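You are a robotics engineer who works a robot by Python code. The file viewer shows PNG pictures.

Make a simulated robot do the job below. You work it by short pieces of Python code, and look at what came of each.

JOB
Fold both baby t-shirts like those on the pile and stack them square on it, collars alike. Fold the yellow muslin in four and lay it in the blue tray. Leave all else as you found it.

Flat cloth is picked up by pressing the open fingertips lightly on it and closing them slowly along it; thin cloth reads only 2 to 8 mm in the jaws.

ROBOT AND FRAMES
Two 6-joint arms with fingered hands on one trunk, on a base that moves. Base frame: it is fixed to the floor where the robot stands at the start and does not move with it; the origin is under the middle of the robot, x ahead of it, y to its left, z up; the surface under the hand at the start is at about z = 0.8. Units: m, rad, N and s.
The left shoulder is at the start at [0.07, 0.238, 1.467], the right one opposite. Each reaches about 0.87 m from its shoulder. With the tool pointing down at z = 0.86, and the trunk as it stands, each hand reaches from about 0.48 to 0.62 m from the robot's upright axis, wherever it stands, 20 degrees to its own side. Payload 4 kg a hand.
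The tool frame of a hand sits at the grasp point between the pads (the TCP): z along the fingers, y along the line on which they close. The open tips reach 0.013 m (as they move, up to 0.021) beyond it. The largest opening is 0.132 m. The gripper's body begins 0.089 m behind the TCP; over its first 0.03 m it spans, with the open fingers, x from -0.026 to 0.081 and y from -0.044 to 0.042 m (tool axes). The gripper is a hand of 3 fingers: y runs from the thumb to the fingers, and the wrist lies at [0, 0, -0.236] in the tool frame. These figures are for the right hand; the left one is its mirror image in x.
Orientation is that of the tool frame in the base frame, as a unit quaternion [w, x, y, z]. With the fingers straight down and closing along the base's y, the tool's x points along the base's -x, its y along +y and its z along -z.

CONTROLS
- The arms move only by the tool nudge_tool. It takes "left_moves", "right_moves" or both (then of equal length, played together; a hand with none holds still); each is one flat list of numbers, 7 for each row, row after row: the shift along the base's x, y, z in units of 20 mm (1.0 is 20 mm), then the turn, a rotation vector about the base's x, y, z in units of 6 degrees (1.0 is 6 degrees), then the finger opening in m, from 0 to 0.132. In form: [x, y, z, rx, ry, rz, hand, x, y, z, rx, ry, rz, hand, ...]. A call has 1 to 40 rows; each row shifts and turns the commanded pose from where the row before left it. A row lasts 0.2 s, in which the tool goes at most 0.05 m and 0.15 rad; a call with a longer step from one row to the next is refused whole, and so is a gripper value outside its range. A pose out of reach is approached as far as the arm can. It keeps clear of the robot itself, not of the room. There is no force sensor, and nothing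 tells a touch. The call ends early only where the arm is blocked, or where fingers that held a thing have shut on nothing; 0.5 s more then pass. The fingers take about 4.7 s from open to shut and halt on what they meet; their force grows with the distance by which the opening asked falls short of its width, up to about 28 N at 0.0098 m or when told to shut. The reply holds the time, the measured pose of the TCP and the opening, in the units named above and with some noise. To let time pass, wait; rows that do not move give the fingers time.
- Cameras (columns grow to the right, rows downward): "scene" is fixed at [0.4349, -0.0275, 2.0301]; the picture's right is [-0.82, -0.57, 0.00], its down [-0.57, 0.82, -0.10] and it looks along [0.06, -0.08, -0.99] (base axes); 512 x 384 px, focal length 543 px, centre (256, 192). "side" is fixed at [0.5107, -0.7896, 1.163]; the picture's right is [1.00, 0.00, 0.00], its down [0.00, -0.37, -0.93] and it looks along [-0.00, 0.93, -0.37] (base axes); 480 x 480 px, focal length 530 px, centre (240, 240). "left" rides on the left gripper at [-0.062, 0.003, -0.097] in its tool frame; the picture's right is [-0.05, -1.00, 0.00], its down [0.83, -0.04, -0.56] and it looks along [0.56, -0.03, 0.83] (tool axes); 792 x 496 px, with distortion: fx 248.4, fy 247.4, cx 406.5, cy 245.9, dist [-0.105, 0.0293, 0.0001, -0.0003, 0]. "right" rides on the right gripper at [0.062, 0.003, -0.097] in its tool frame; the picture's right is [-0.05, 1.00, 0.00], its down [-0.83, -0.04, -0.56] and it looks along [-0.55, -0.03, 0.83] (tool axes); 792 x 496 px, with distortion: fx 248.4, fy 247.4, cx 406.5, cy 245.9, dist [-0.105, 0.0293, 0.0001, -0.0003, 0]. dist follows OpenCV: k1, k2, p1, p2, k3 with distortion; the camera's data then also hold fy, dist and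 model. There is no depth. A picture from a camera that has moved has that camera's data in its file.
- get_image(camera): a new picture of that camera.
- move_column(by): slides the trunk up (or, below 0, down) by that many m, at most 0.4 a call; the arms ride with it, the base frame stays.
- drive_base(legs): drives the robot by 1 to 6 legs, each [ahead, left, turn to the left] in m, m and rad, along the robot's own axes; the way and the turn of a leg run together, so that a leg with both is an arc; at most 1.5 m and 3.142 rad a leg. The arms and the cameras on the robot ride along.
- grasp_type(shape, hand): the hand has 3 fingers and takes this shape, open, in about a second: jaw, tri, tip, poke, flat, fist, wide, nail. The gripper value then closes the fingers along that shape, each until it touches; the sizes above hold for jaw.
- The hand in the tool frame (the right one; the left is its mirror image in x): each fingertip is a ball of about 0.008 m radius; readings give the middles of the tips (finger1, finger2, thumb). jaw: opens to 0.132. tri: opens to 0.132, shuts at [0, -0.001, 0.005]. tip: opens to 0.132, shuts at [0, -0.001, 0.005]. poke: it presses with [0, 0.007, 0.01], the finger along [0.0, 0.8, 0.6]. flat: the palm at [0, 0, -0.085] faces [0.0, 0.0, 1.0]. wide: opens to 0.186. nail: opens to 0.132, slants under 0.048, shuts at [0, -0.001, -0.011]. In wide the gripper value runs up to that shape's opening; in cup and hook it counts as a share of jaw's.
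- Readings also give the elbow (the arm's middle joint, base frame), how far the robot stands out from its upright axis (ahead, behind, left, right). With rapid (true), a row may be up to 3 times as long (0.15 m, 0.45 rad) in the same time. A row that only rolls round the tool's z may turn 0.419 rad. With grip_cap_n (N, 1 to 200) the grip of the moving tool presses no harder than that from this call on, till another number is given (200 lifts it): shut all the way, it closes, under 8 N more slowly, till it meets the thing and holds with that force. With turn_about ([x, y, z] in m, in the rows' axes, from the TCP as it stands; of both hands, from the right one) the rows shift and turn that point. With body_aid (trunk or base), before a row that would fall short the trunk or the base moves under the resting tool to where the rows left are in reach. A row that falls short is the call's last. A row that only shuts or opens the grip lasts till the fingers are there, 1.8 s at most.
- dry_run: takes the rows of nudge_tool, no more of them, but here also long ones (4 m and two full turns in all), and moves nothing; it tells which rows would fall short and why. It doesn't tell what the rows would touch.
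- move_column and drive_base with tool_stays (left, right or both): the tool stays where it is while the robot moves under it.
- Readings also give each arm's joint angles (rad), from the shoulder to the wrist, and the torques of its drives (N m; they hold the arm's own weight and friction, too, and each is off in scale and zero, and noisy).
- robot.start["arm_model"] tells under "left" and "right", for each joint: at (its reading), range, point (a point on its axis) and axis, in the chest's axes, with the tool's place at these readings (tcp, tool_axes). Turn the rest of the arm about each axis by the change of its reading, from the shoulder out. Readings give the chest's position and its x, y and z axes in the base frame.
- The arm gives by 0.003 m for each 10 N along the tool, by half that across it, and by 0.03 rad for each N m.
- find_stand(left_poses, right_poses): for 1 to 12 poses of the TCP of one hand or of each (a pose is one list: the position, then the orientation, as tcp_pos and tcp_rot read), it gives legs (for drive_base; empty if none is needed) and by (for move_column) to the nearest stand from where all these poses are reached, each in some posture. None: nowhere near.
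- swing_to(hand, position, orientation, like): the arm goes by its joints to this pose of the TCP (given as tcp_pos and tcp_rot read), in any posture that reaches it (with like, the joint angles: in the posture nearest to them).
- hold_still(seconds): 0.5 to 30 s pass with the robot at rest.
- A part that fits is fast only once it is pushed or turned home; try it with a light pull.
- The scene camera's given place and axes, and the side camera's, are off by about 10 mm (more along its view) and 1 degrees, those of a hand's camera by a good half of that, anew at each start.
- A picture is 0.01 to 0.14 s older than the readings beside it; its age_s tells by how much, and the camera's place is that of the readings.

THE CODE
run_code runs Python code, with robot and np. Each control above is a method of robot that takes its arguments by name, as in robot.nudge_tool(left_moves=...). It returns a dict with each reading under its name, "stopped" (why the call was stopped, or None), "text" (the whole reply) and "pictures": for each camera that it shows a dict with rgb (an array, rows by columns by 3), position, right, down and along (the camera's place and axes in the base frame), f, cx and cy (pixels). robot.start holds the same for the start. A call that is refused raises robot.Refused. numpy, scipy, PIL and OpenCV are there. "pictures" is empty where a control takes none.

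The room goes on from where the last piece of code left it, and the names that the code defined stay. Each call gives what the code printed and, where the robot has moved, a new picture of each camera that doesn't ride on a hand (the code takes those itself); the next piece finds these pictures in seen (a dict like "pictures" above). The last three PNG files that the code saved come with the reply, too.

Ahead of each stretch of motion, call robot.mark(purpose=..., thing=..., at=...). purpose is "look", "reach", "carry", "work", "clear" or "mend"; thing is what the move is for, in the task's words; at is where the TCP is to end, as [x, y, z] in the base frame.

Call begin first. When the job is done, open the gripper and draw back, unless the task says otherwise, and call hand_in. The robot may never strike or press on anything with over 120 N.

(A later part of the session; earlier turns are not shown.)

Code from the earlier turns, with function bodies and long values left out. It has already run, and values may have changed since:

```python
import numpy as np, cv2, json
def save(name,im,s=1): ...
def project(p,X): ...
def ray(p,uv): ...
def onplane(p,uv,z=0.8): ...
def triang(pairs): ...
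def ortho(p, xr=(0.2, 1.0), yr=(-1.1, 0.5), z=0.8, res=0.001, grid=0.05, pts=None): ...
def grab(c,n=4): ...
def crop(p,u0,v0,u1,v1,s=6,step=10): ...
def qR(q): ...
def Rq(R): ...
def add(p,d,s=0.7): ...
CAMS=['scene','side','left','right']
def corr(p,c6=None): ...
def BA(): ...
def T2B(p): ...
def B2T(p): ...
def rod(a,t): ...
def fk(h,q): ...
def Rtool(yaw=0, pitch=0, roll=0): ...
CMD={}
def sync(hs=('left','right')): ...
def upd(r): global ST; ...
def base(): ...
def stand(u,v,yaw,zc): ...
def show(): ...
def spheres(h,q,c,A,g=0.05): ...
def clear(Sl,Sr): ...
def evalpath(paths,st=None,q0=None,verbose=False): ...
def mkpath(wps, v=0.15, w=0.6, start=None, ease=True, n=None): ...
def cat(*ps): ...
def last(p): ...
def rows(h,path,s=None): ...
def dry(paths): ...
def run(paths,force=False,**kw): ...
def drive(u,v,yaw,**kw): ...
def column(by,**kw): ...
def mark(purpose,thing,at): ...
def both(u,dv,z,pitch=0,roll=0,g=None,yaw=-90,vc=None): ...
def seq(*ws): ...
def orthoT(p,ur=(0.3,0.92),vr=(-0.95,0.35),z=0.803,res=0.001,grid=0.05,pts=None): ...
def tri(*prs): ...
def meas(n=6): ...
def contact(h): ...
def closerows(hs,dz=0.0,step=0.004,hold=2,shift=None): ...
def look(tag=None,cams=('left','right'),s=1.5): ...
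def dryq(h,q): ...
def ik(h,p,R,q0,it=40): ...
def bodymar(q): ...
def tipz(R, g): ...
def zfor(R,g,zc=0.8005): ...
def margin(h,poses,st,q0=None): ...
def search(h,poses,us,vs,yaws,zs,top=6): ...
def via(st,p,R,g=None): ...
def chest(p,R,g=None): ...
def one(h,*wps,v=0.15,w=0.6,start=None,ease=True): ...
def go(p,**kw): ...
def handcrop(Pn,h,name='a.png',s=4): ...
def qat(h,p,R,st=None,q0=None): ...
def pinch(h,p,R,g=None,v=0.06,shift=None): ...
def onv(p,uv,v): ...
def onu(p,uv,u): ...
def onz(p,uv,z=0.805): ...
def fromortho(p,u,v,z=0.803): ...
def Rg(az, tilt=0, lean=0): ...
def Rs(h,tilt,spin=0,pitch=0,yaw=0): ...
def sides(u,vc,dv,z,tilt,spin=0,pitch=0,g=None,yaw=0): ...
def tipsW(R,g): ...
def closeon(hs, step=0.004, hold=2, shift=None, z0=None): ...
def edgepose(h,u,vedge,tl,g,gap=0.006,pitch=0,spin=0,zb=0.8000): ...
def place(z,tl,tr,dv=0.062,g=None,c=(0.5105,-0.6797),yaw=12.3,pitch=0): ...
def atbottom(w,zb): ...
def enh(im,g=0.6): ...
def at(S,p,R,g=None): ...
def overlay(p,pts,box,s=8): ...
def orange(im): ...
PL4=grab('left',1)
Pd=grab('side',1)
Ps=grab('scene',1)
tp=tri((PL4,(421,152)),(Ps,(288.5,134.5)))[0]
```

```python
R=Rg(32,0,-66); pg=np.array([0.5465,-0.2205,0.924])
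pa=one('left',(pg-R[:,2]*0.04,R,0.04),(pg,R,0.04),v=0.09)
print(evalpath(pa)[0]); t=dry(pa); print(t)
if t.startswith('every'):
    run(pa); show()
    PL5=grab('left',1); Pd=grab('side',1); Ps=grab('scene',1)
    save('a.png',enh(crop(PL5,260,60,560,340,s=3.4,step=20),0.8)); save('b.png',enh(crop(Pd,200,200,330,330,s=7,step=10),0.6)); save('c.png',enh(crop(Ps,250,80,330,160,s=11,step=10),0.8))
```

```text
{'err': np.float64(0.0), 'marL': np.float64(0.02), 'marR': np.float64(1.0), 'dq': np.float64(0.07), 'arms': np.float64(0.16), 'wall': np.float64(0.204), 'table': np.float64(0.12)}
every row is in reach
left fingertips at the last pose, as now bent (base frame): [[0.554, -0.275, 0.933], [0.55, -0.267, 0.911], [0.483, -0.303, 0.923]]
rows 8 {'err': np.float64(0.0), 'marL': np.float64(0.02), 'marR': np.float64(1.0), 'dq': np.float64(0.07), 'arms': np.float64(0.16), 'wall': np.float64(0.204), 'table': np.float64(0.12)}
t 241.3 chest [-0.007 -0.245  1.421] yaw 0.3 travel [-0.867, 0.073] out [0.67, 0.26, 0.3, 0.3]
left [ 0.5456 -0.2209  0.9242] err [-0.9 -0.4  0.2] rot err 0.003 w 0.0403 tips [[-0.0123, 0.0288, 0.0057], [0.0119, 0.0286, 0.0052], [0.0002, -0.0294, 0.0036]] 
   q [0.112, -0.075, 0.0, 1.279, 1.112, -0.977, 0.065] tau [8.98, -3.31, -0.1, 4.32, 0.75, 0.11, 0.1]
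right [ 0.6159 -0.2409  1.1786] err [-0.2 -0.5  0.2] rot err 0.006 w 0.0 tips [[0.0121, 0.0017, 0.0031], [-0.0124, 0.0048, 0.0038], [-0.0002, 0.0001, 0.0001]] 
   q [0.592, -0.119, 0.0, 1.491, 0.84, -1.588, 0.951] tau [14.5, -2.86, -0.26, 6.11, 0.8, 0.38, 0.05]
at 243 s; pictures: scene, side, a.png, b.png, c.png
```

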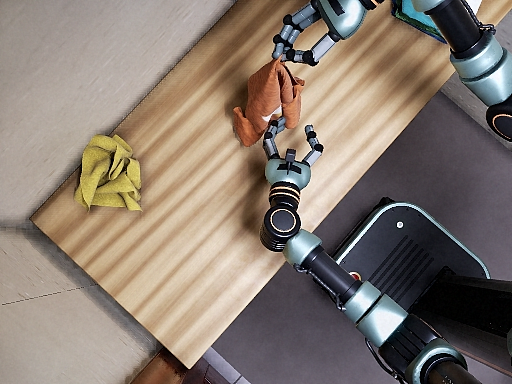

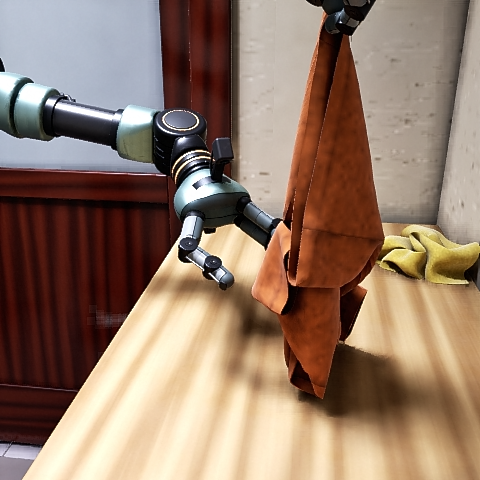

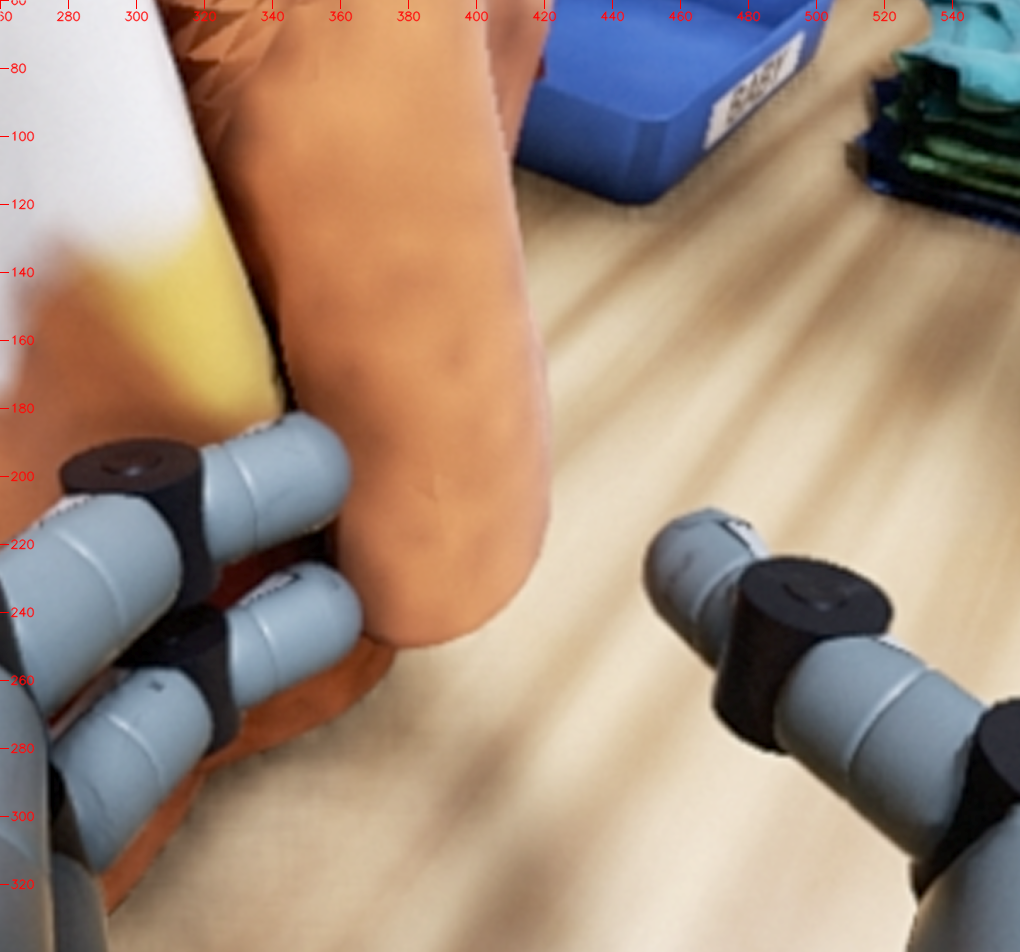

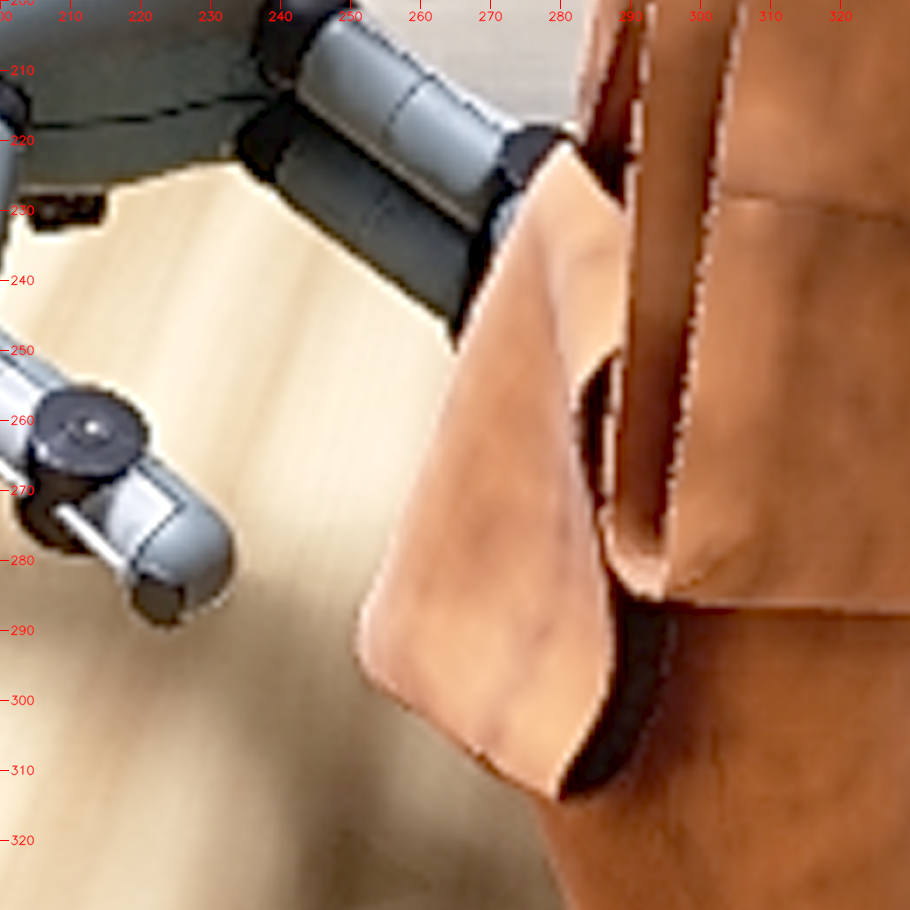

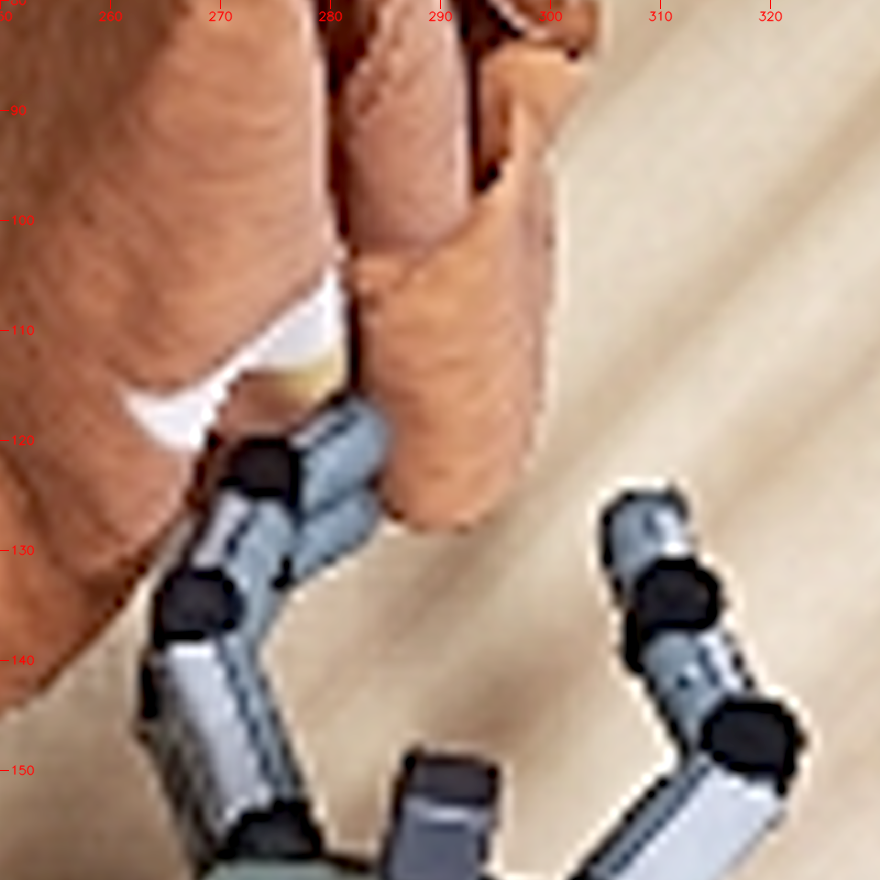

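```python
sh=0.015*np.array([np.cos(np.radians(-58)),np.sin(np.radians(-58)),0])+0.005*np.array([np.cos(np.radians(32)),np.sin(np.radians(32)),0])+[0,0,-0.003]
p0,R,g=CMD['left']
L=[(p0+sh*min(1,i/4),R,0.04*(1-i/8)) for i in range(1,9)]; L+=[L[-1]]*2
go({'left':L}); show()
PL5=grab('left',1); Pd=grab('side',1); Ps=grab('scene',1)
save('a.png',enh(crop(PL5,260,60,560,340,s=3.4,step=20),0.8)); save('b.png',enh(crop(Pd,200,200,330,330,s=7,step=10),0.6)); save('c.png',enh(crop(Ps,250,80,330,160,s=11,step=10),0.8))
```

```text
rows 10 {'err': np.float64(0.0001), 'marL': np.float64(0.02), 'marR': np.float64(1.0), 'dq': np.float64(0.02), 'arms': np.float64(0.152), 'wall': np.float64(0.233), 'table': np.float64(0.117)}
t 248.9 chest [-0.007 -0.245  1.421] yaw 0.3 travel [-0.867, 0.073] out [0.67, 0.26, 0.3, 0.3]
left [ 0.5583 -0.2308  0.9213] err [-0.4 -0.2  0.3] rot err 0.004 w 0.0073 tips [[-0.012, 0.0059, 0.002], [0.0121, 0.0073, 0.0032], [-0.001, -0.0061, 0.001]] 
   q [0.159, -0.093, 0.0, 1.21, 1.107, -0.958, 0.045] tau [9.2, -2.62, -0.31, 4.34, 0.87, -0.03, -0.05]
right [ 0.616  -0.2409  1.1783] err [-0.1 -0.5 -0.2] rot err 0.006 w 0.0 tips [[0.0121, 0.0017, 0.0031], [-0.0124, 0.005, 0.0053], [0.0, -0.0006, 0.0009]] 
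   q [0.592, -0.119, 0.0, 1.491, 0.84, -1.588, 0.951] tau [14.95, -2.41, -0.22, 6.37, 0.78, 0.46, 0.05]
at 249 s; pictures: scene, side, a.png, b.png, c.png
```

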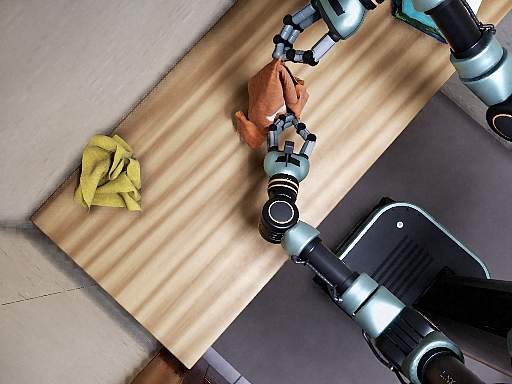

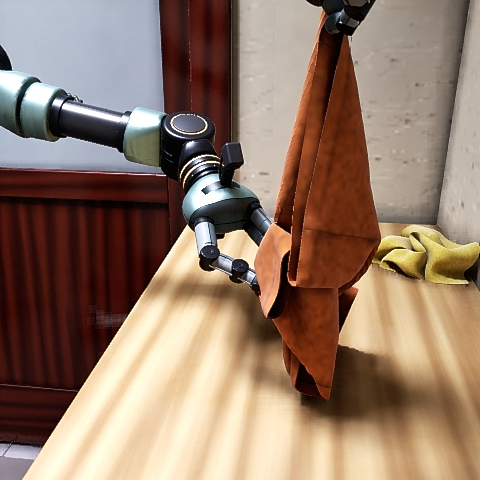

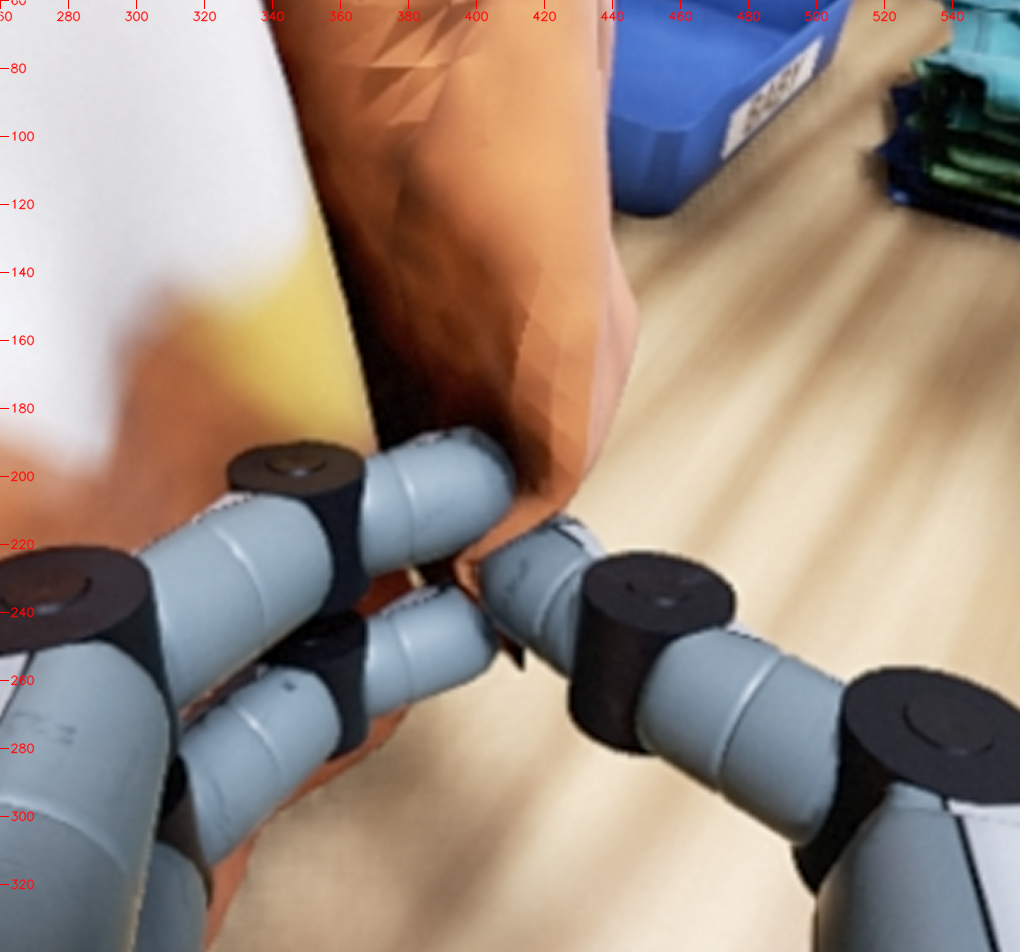

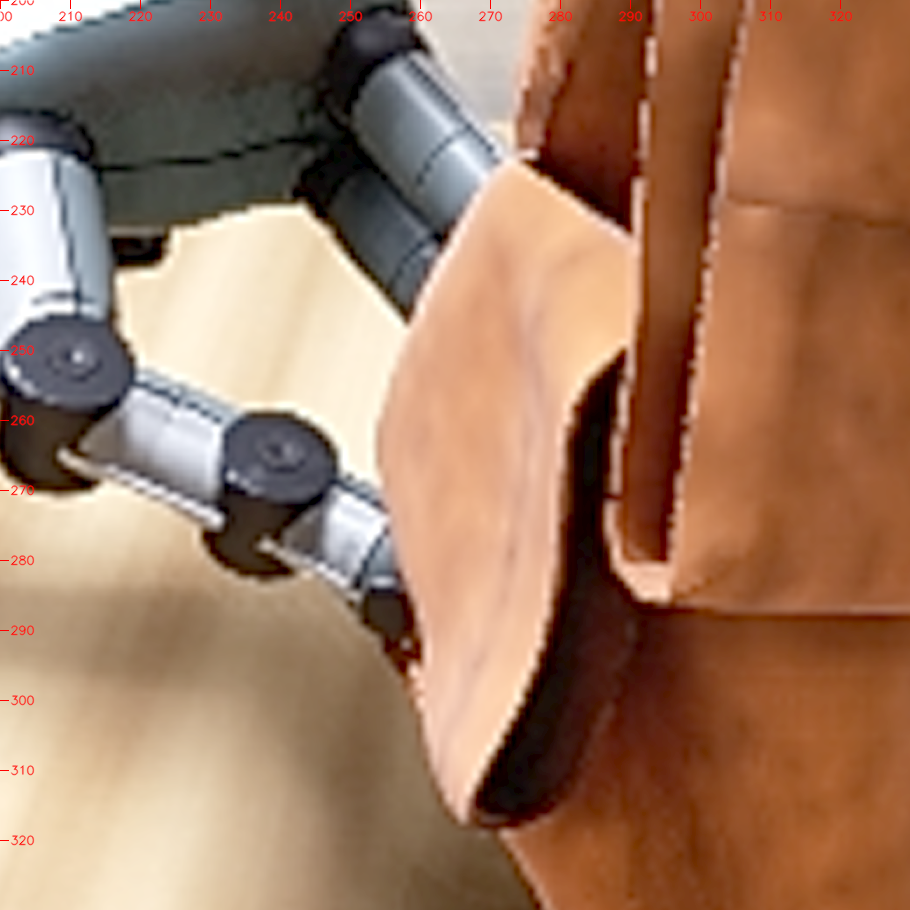

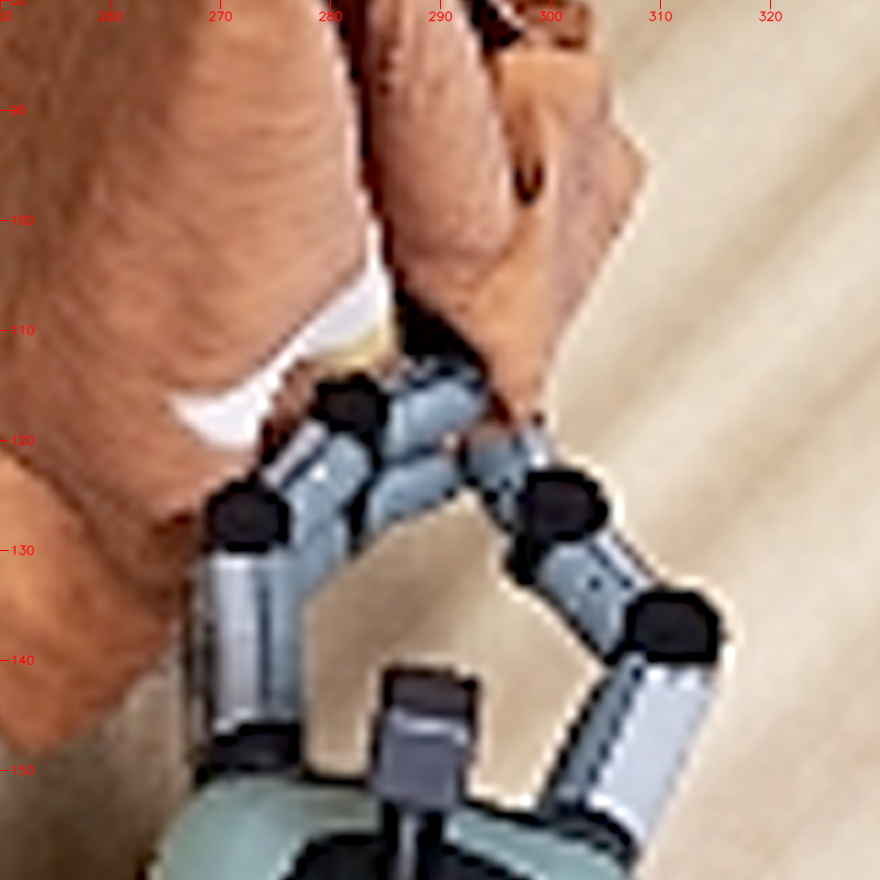

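```python
w1={'left':((0.55,-0.17,1.10),Rs('left',45,160,10),0),'right':((0.73,-0.30,1.04),Rtool(-110,38,40),0)}
pa=mkpath(seq(w1),v=0.12,w=0.6)
print(len(pa['left']),evalpath(pa)); print(dry(pa))
print('max sep',max(np.linalg.norm(a[0]-b[0]) for a,b in zip(pa['left'],pa['right'])),min(np.linalg.norm(a[0]-b[0]) for a,b in zip(pa['left'],pa['right'])))
q1=evalpath(pa)[1]
for p_,tl,sp,pi_ in[((0.6,-0.17,1.22),55,228,10),((0.6,-0.17,1.22),55,240,10),((0.58,-0.17,1.22),60,250,15),((0.57,-0.2,1.2),60,250,15),((0.6,-0.15,1.24),55,240,20)]:
    print(p_,tl,sp,pi_,qat('left',p_,Rs('left',tl,sp,pi_),None,q1['left']))
print(robot.start['arm_model']['left']['range'])
```

```text
9 ({'err': np.float64(0.0001), 'marL': np.float64(0.01), 'marR': np.float64(0.13), 'dq': np.float64(0.23), 'arms': np.float64(0.115), 'wall': np.float64(0.124), 'table': np.float64(0.131)}, {'left': array([ 0.45740178,  0.00211286,  0.        ,  1.58977925,  0.81221028,
       -1.78643579,  1.43425932]), 'right': array([ 0.61205892, -0.11809348,  0.        ,  1.0656601 ,  0.51099537,
       -0.955882  ,  0.49452122])})
every row is in reach
left fingertips at the last pose, as now bent (base frame): [[0.539, -0.236, 1.1], [0.519, -0.227, 1.089], [0.523, -0.238, 1.103]]
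right fingertips at the last pose, as now bent (base frame): [[0.697, -0.378, 1.048], [0.693, -0.393, 1.029], [0.691, -0.385, 1.04]]
max sep 0.2469714870958007 0.16790092831740205
(0.6, -0.17, 1.22) 55 228 10 (array([ 0.74,  0.07,  0.  ,  1.41,  1.07, -1.81,  2.74]), 0.0, 0.19)
(0.6, -0.17, 1.22) 55 240 10 (array([ 0.74,  0.07,  0.  ,  1.41,  1.07, -1.81,  2.95]), 0.0, 0.05)
(0.58, -0.17, 1.22) 60 250 15 (array([ 0.63,  0.11,  0.  ,  1.53,  1.18, -1.74,  3.  ]), 0.023, 0.0)
(0.57, -0.2, 1.2) 60 250 15 (array([ 0.58,  0.02,  0.  ,  1.57,  1.09, -1.73,  3.  ]), 0.0176, 0.0)
(0.6, -0.15, 1.24) 55 240 20 (array([ 0.7 ,  0.13,  0.  ,  1.53,  1.11, -1.76,  2.87]), 0.0, 0.13)
[[-1.15192, 2.96706], [-0.40143, 2.56563], [0.0, 0.0], [0.03491, 2.51327], [-2.86234, 2.86234], [-2.00713, 2.00713], [-3.00197, 3.00197]]
at 249 s; pictures: scene, side
```

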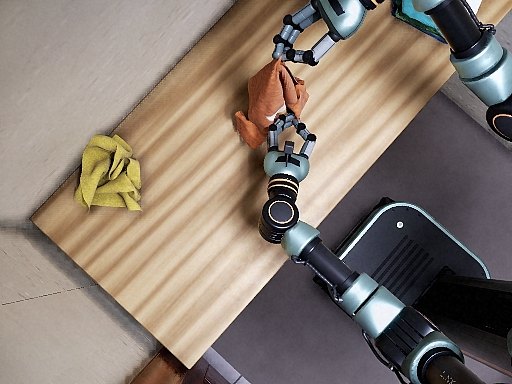

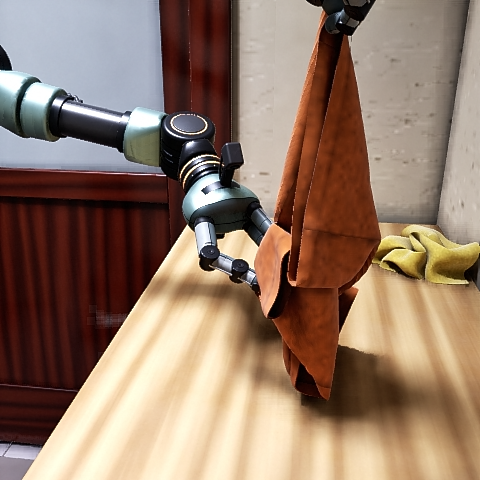

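```python
w0={'left':((0.53,-0.165,0.99),Rs('left',55,135,20),0),'right':((0.71,-0.29,1.15),Rtool(-145,28,48),0)}
w1={'left':((0.545,-0.15,1.13),Rs('left',46,165,10),0),'right':((0.735,-0.31,1.02),Rtool(-165,38,38),0)}
pa=mkpath(seq(w0,w1),v=0.12,w=0.5)
print(len(pa['left']),evalpath(pa)); t=dry(pa); print(t)
print('sep',np.round([np.linalg.norm(a[0]-b[0]) for a,b in zip(pa['left'],pa['right'])],3))
if t.startswith('every'):
    mark('work','orange baby t-shirt (spread it)',w1['left'][0])
    run(pa); show()
    Pn={c:grab(c,1) for c in CAMS}; save('a.png',np.vstack([Pn[c]['rgb'] for c in('left','right')]),1.5); save('b.png',Pn['side']['rgb'],2)
```

```text
13 ({'err': np.float64(0.0), 'marL': np.float64(0.03), 'marR': np.float64(0.15), 'dq': np.float64(0.15), 'arms': np.float64(0.159), 'wall': np.float64(0.117), 'table': np.float64(0.125)}, {'left': array([ 0.47982875,  0.07234469,  0.        ,  1.64517819,  0.91461164,
       -1.83089344,  1.58808386]), 'right': array([ 0.63254377, -0.10369842,  0.        ,  0.98309933,  0.51676661,
       -0.90780077,  1.40914224])})
every row is in reach
left fingertips at the last pose, as now bent (base frame): [[0.537, -0.215, 1.129], [0.516, -0.207, 1.12], [0.52, -0.217, 1.134]]
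right fingertips at the last pose, as now bent (base frame): [[0.705, -0.398, 1.025], [0.689, -0.395, 1.007], [0.694, -0.395, 1.02]]
sep [0.263 0.264 0.268 0.273 0.273 0.267 0.26  0.255 0.251 0.251 0.255 0.265
 0.272]
rows 13 {'err': np.float64(0.0), 'marL': np.float64(0.03), 'marR': np.float64(0.15), 'dq': np.float64(0.15), 'arms': np.float64(0.159), 'wall': np.float64(0.117), 'table': np.float64(0.125)}
t 252.7 chest [-0.006 -0.245  1.421] yaw 0.3 travel [-0.867, 0.073] out [0.77, 0.26, 0.32, 0.3]
left [ 0.545  -0.1501  1.1296] err [ 0.  -0.1 -0.4] rot err 0.004 w 0.0069 tips [[-0.012, 0.0059, 0.002], [0.0121, 0.0073, 0.0032], [-0.001, -0.0061, 0.001]] 
   q [0.471, 0.073, 0.0, 1.667, 0.913, -1.836, 1.593] tau [12.08, 1.49, 0.18, 3.69, 0.74, 0.21, 0.01]
right [ 0.7351 -0.3116  1.02  ] err [ 0.1 -1.6 -0. ] rot err 0.004 w 0.0 tips [[0.0121, 0.0017, 0.0031], [-0.0115, -0.0031, 0.0008], [-0.0008, 0.0012, -0.0006]] 
   q [0.616, -0.103, 0.0, 1.018, 0.513, -0.918, 1.414] tau [16.42, -1.24, -0.12, 6.84, 0.32, 0.65, 0.02]
at 255 s; pictures: scene, side, a.png, b.png
```

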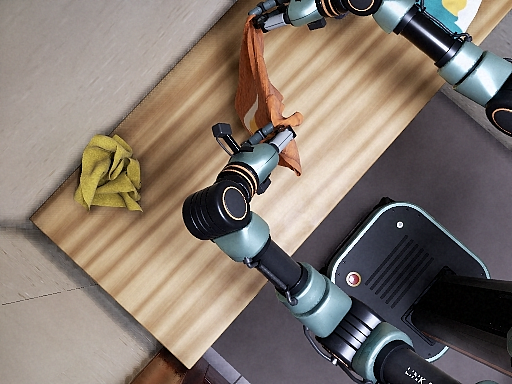

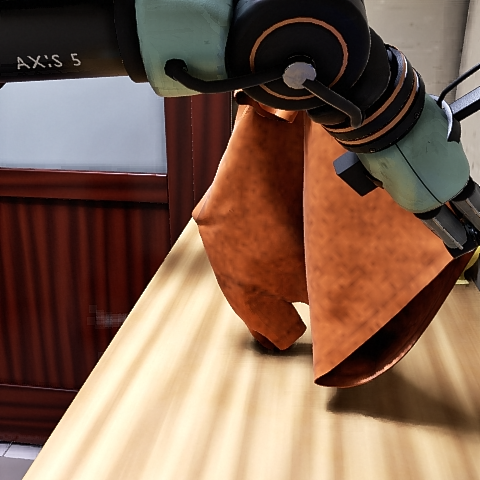

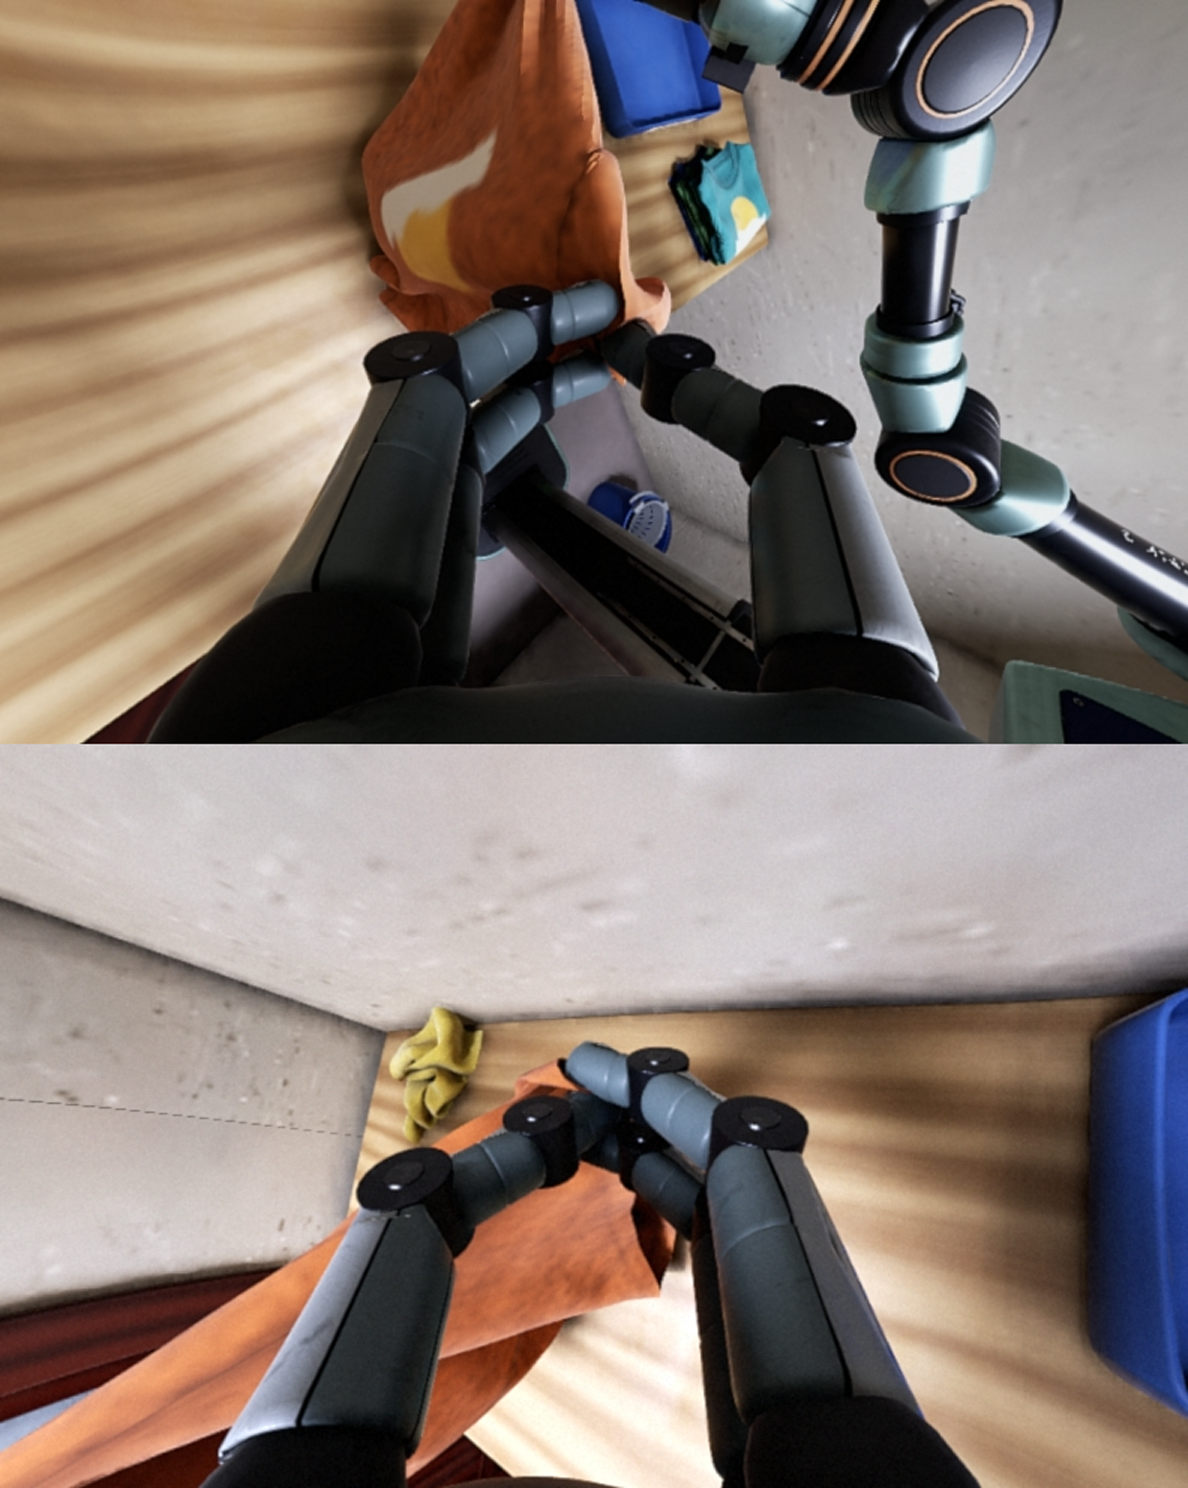

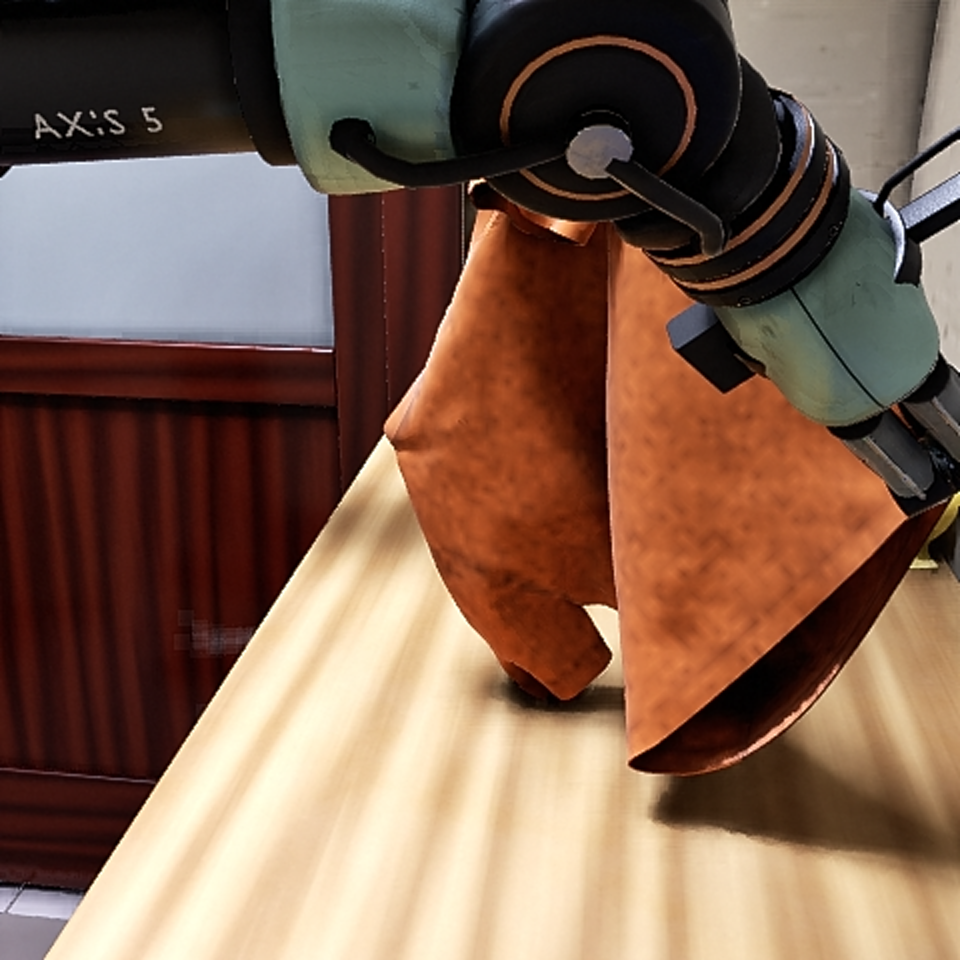

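```python
pR,RR,_=CMD['right']
op={'right':[(pR,RR,0.03)],'left':[tuple(CMD['left'])]}
w0={'left':((0.565,-0.155,1.17),Rs('left',50,190,10),0),'right':((0.67,-0.42,1.04),Rtool(-140,28,45),0.05)}
w1={'left':((0.59,-0.16,1.215),Rs('left',55,230,10),0),'right':((0.52,-0.42,1.0),Rg(-15,0,62),0.05)}
pa=mkpath(seq(w0,w1),v=0.13,w=0.45,start=last(op))
print(len(pa['left']),evalpath(cat(op,pa))); t=dry(cat(op,pa)); print(t)
if t.startswith('every'):
    mark('reach','orange baby t-shirt (other shoulder)',(0.56,-0.22,0.97))
    run(cat(op,pa)); robot.hold_still(seconds=1.5); show()
    Pn={c:grab(c,1) for c in CAMS}; save('a.png',np.vstack([Pn[c]['rgb'] for c in('left','right')]),1.5); save('b.png',enh(Pn['side']['rgb'],0.7),2)
```

```text
15 ({'err': np.float64(0.0002), 'marL': np.float64(0.17), 'marR': np.float64(0.15), 'dq': np.float64(0.1), 'arms': np.float64(0.195), 'wall': np.float64(0.114), 'table': np.float64(0.204)}, {'left': array([ 0.70434312,  0.09500873,  0.        ,  1.45958009,  1.09687933,
       -1.8194797 ,  2.78378606]), 'right': array([ 0.19887434,  0.35571768,  0.        ,  1.38145315,  1.4195432 ,
       -1.40216999,  0.11395057])})
every row is in reach
left fingertips at the last pose, as now bent (base frame): [[0.572, -0.224, 1.204], [0.553, -0.232, 1.215], [0.57, -0.231, 1.219]]
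right fingertips at the last pose, as now bent (base frame): [[0.473, -0.472, 1.009], [0.463, -0.483, 0.989], [0.469, -0.48, 1.0]]
rows 16 {'err': np.float64(0.0002), 'marL': np.float64(0.17), 'marR': np.float64(0.15), 'dq': np.float64(0.1), 'arms': np.float64(0.195), 'wall': np.float64(0.114), 'table': np.float64(0.204)}
t 262.4 chest [-0.006 -0.246  1.421] yaw 0.3 travel [-0.867, 0.073] out [0.66, 0.26, 0.33, 0.44]
left [ 0.5904 -0.1614  1.215 ] err [ 0.4 -1.4  0. ] rot err 0.002 w 0.0067 tips [[-0.012, 0.0059, 0.002], [0.0121, 0.0073, 0.0032], [0.0004, -0.005, 0.0012]] 
   q [0.7, 0.096, 0.0, 1.473, 1.1, -1.822, 2.791] tau [14.9, 0.62, -0.14, 4.26, 0.78, 0.23, 0.03]
right [ 0.5198 -0.422   1.0005] err [-0.2 -2.   0.5] rot err 0.006 w 0.0477 tips [[0.0123, 0.033, 0.0053], [-0.0113, 0.0316, 0.0053], [0.0004, -0.0337, 0.0055]] 
   q [0.19, 0.363, 0.0, 1.395, 1.433, -1.4, 0.113] tau [10.66, 5.26, -0.19, 6.11, 0.84, -0.03, 0.11]
at 264 s; pictures: scene, side, a.png, b.png
```

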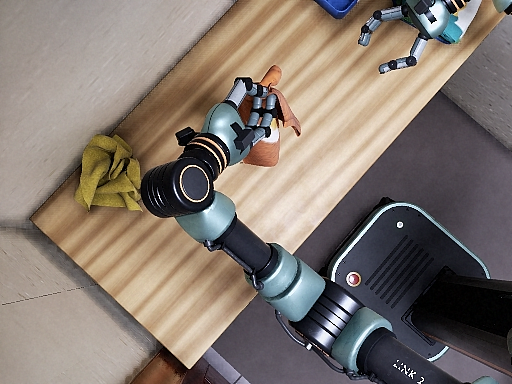

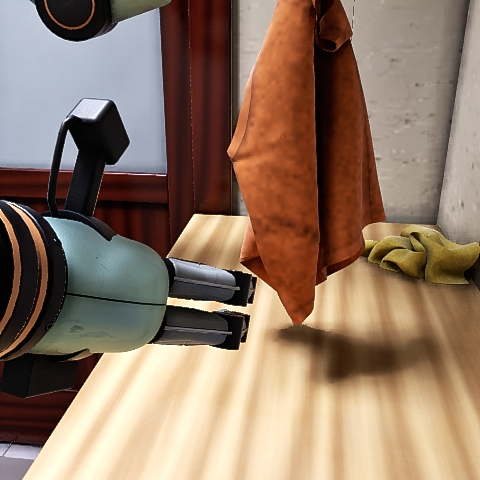

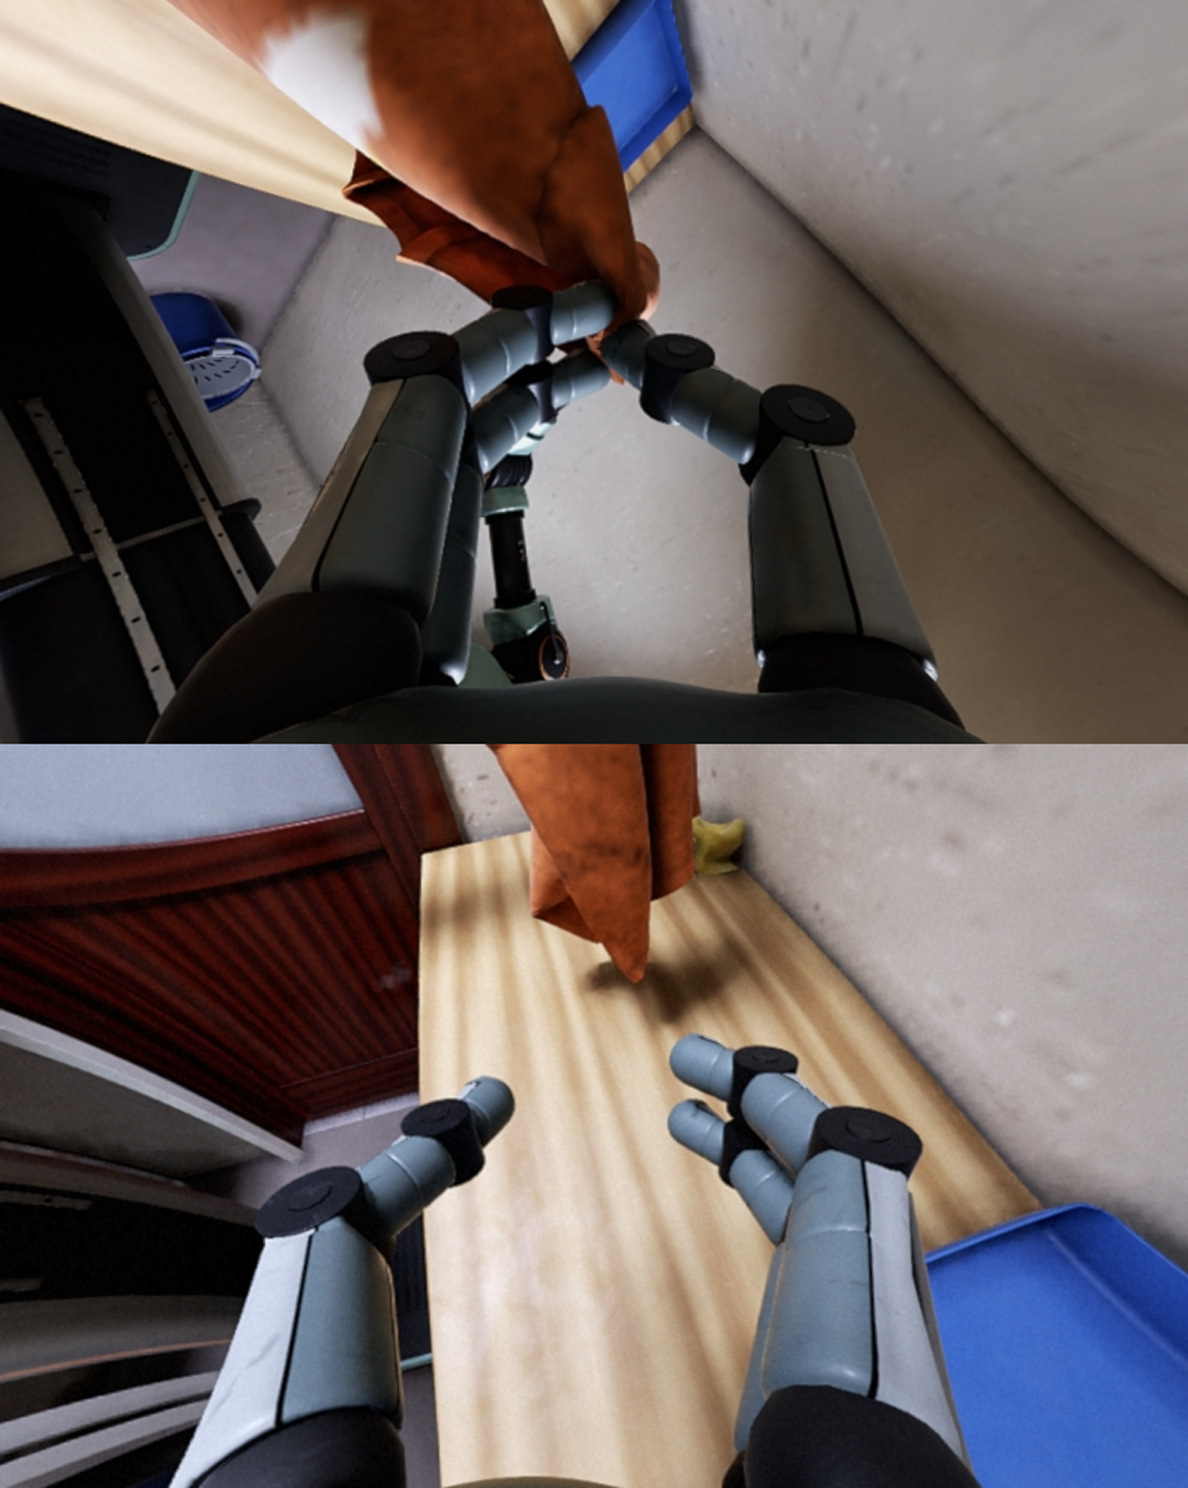

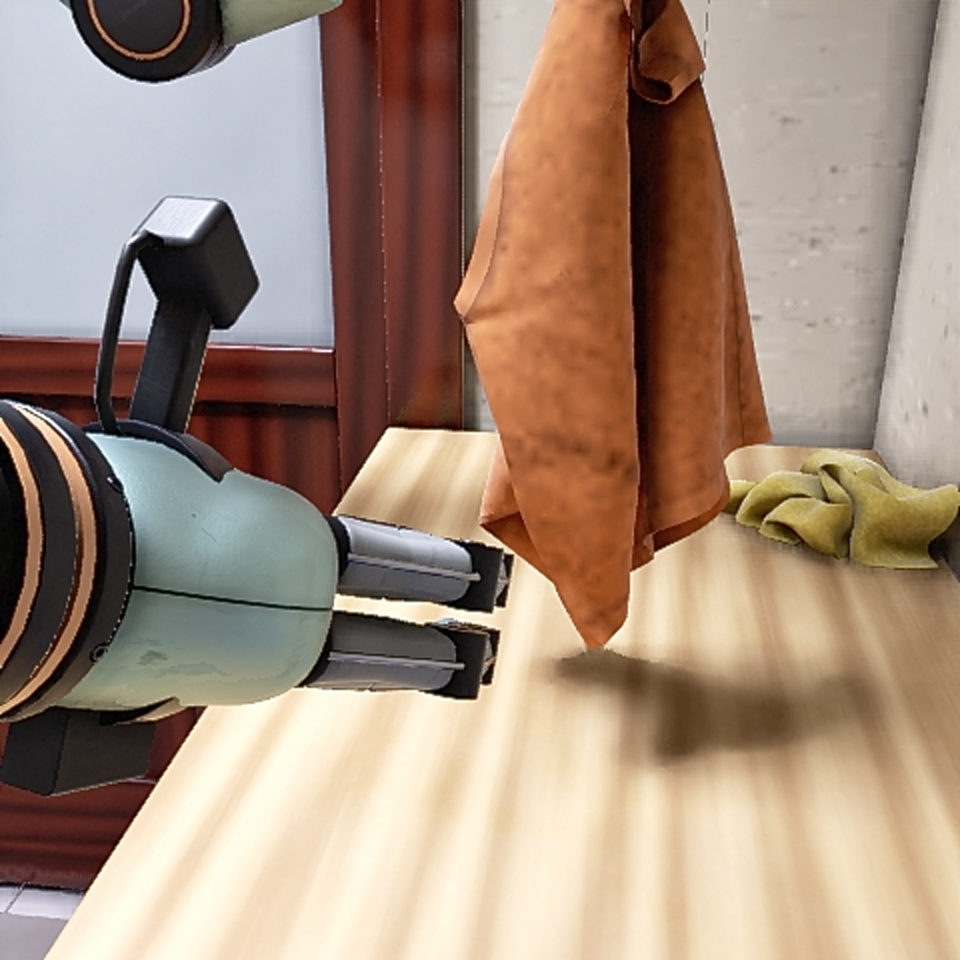

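```python
PR5=grab('right',3); Pd=grab('side',3); PL5=grab('left',3); Ps=grab('scene',3)
save('a.png',enh(crop(PR5,310,0,480,170,s=6,step=10),0.7)); save('b.png',enh(crop(Pd,210,120,350,335,s=5,step=10),0.6)); save('c.png',np.hstack([enh(crop(PL5,210,70,350,210,s=5,step=10),0.6),enh(crop(Ps,245,75,315,145,s=10,step=10),0.7)]))
```

```text
at 264 s; pictures: a.png, b.png, c.png
```

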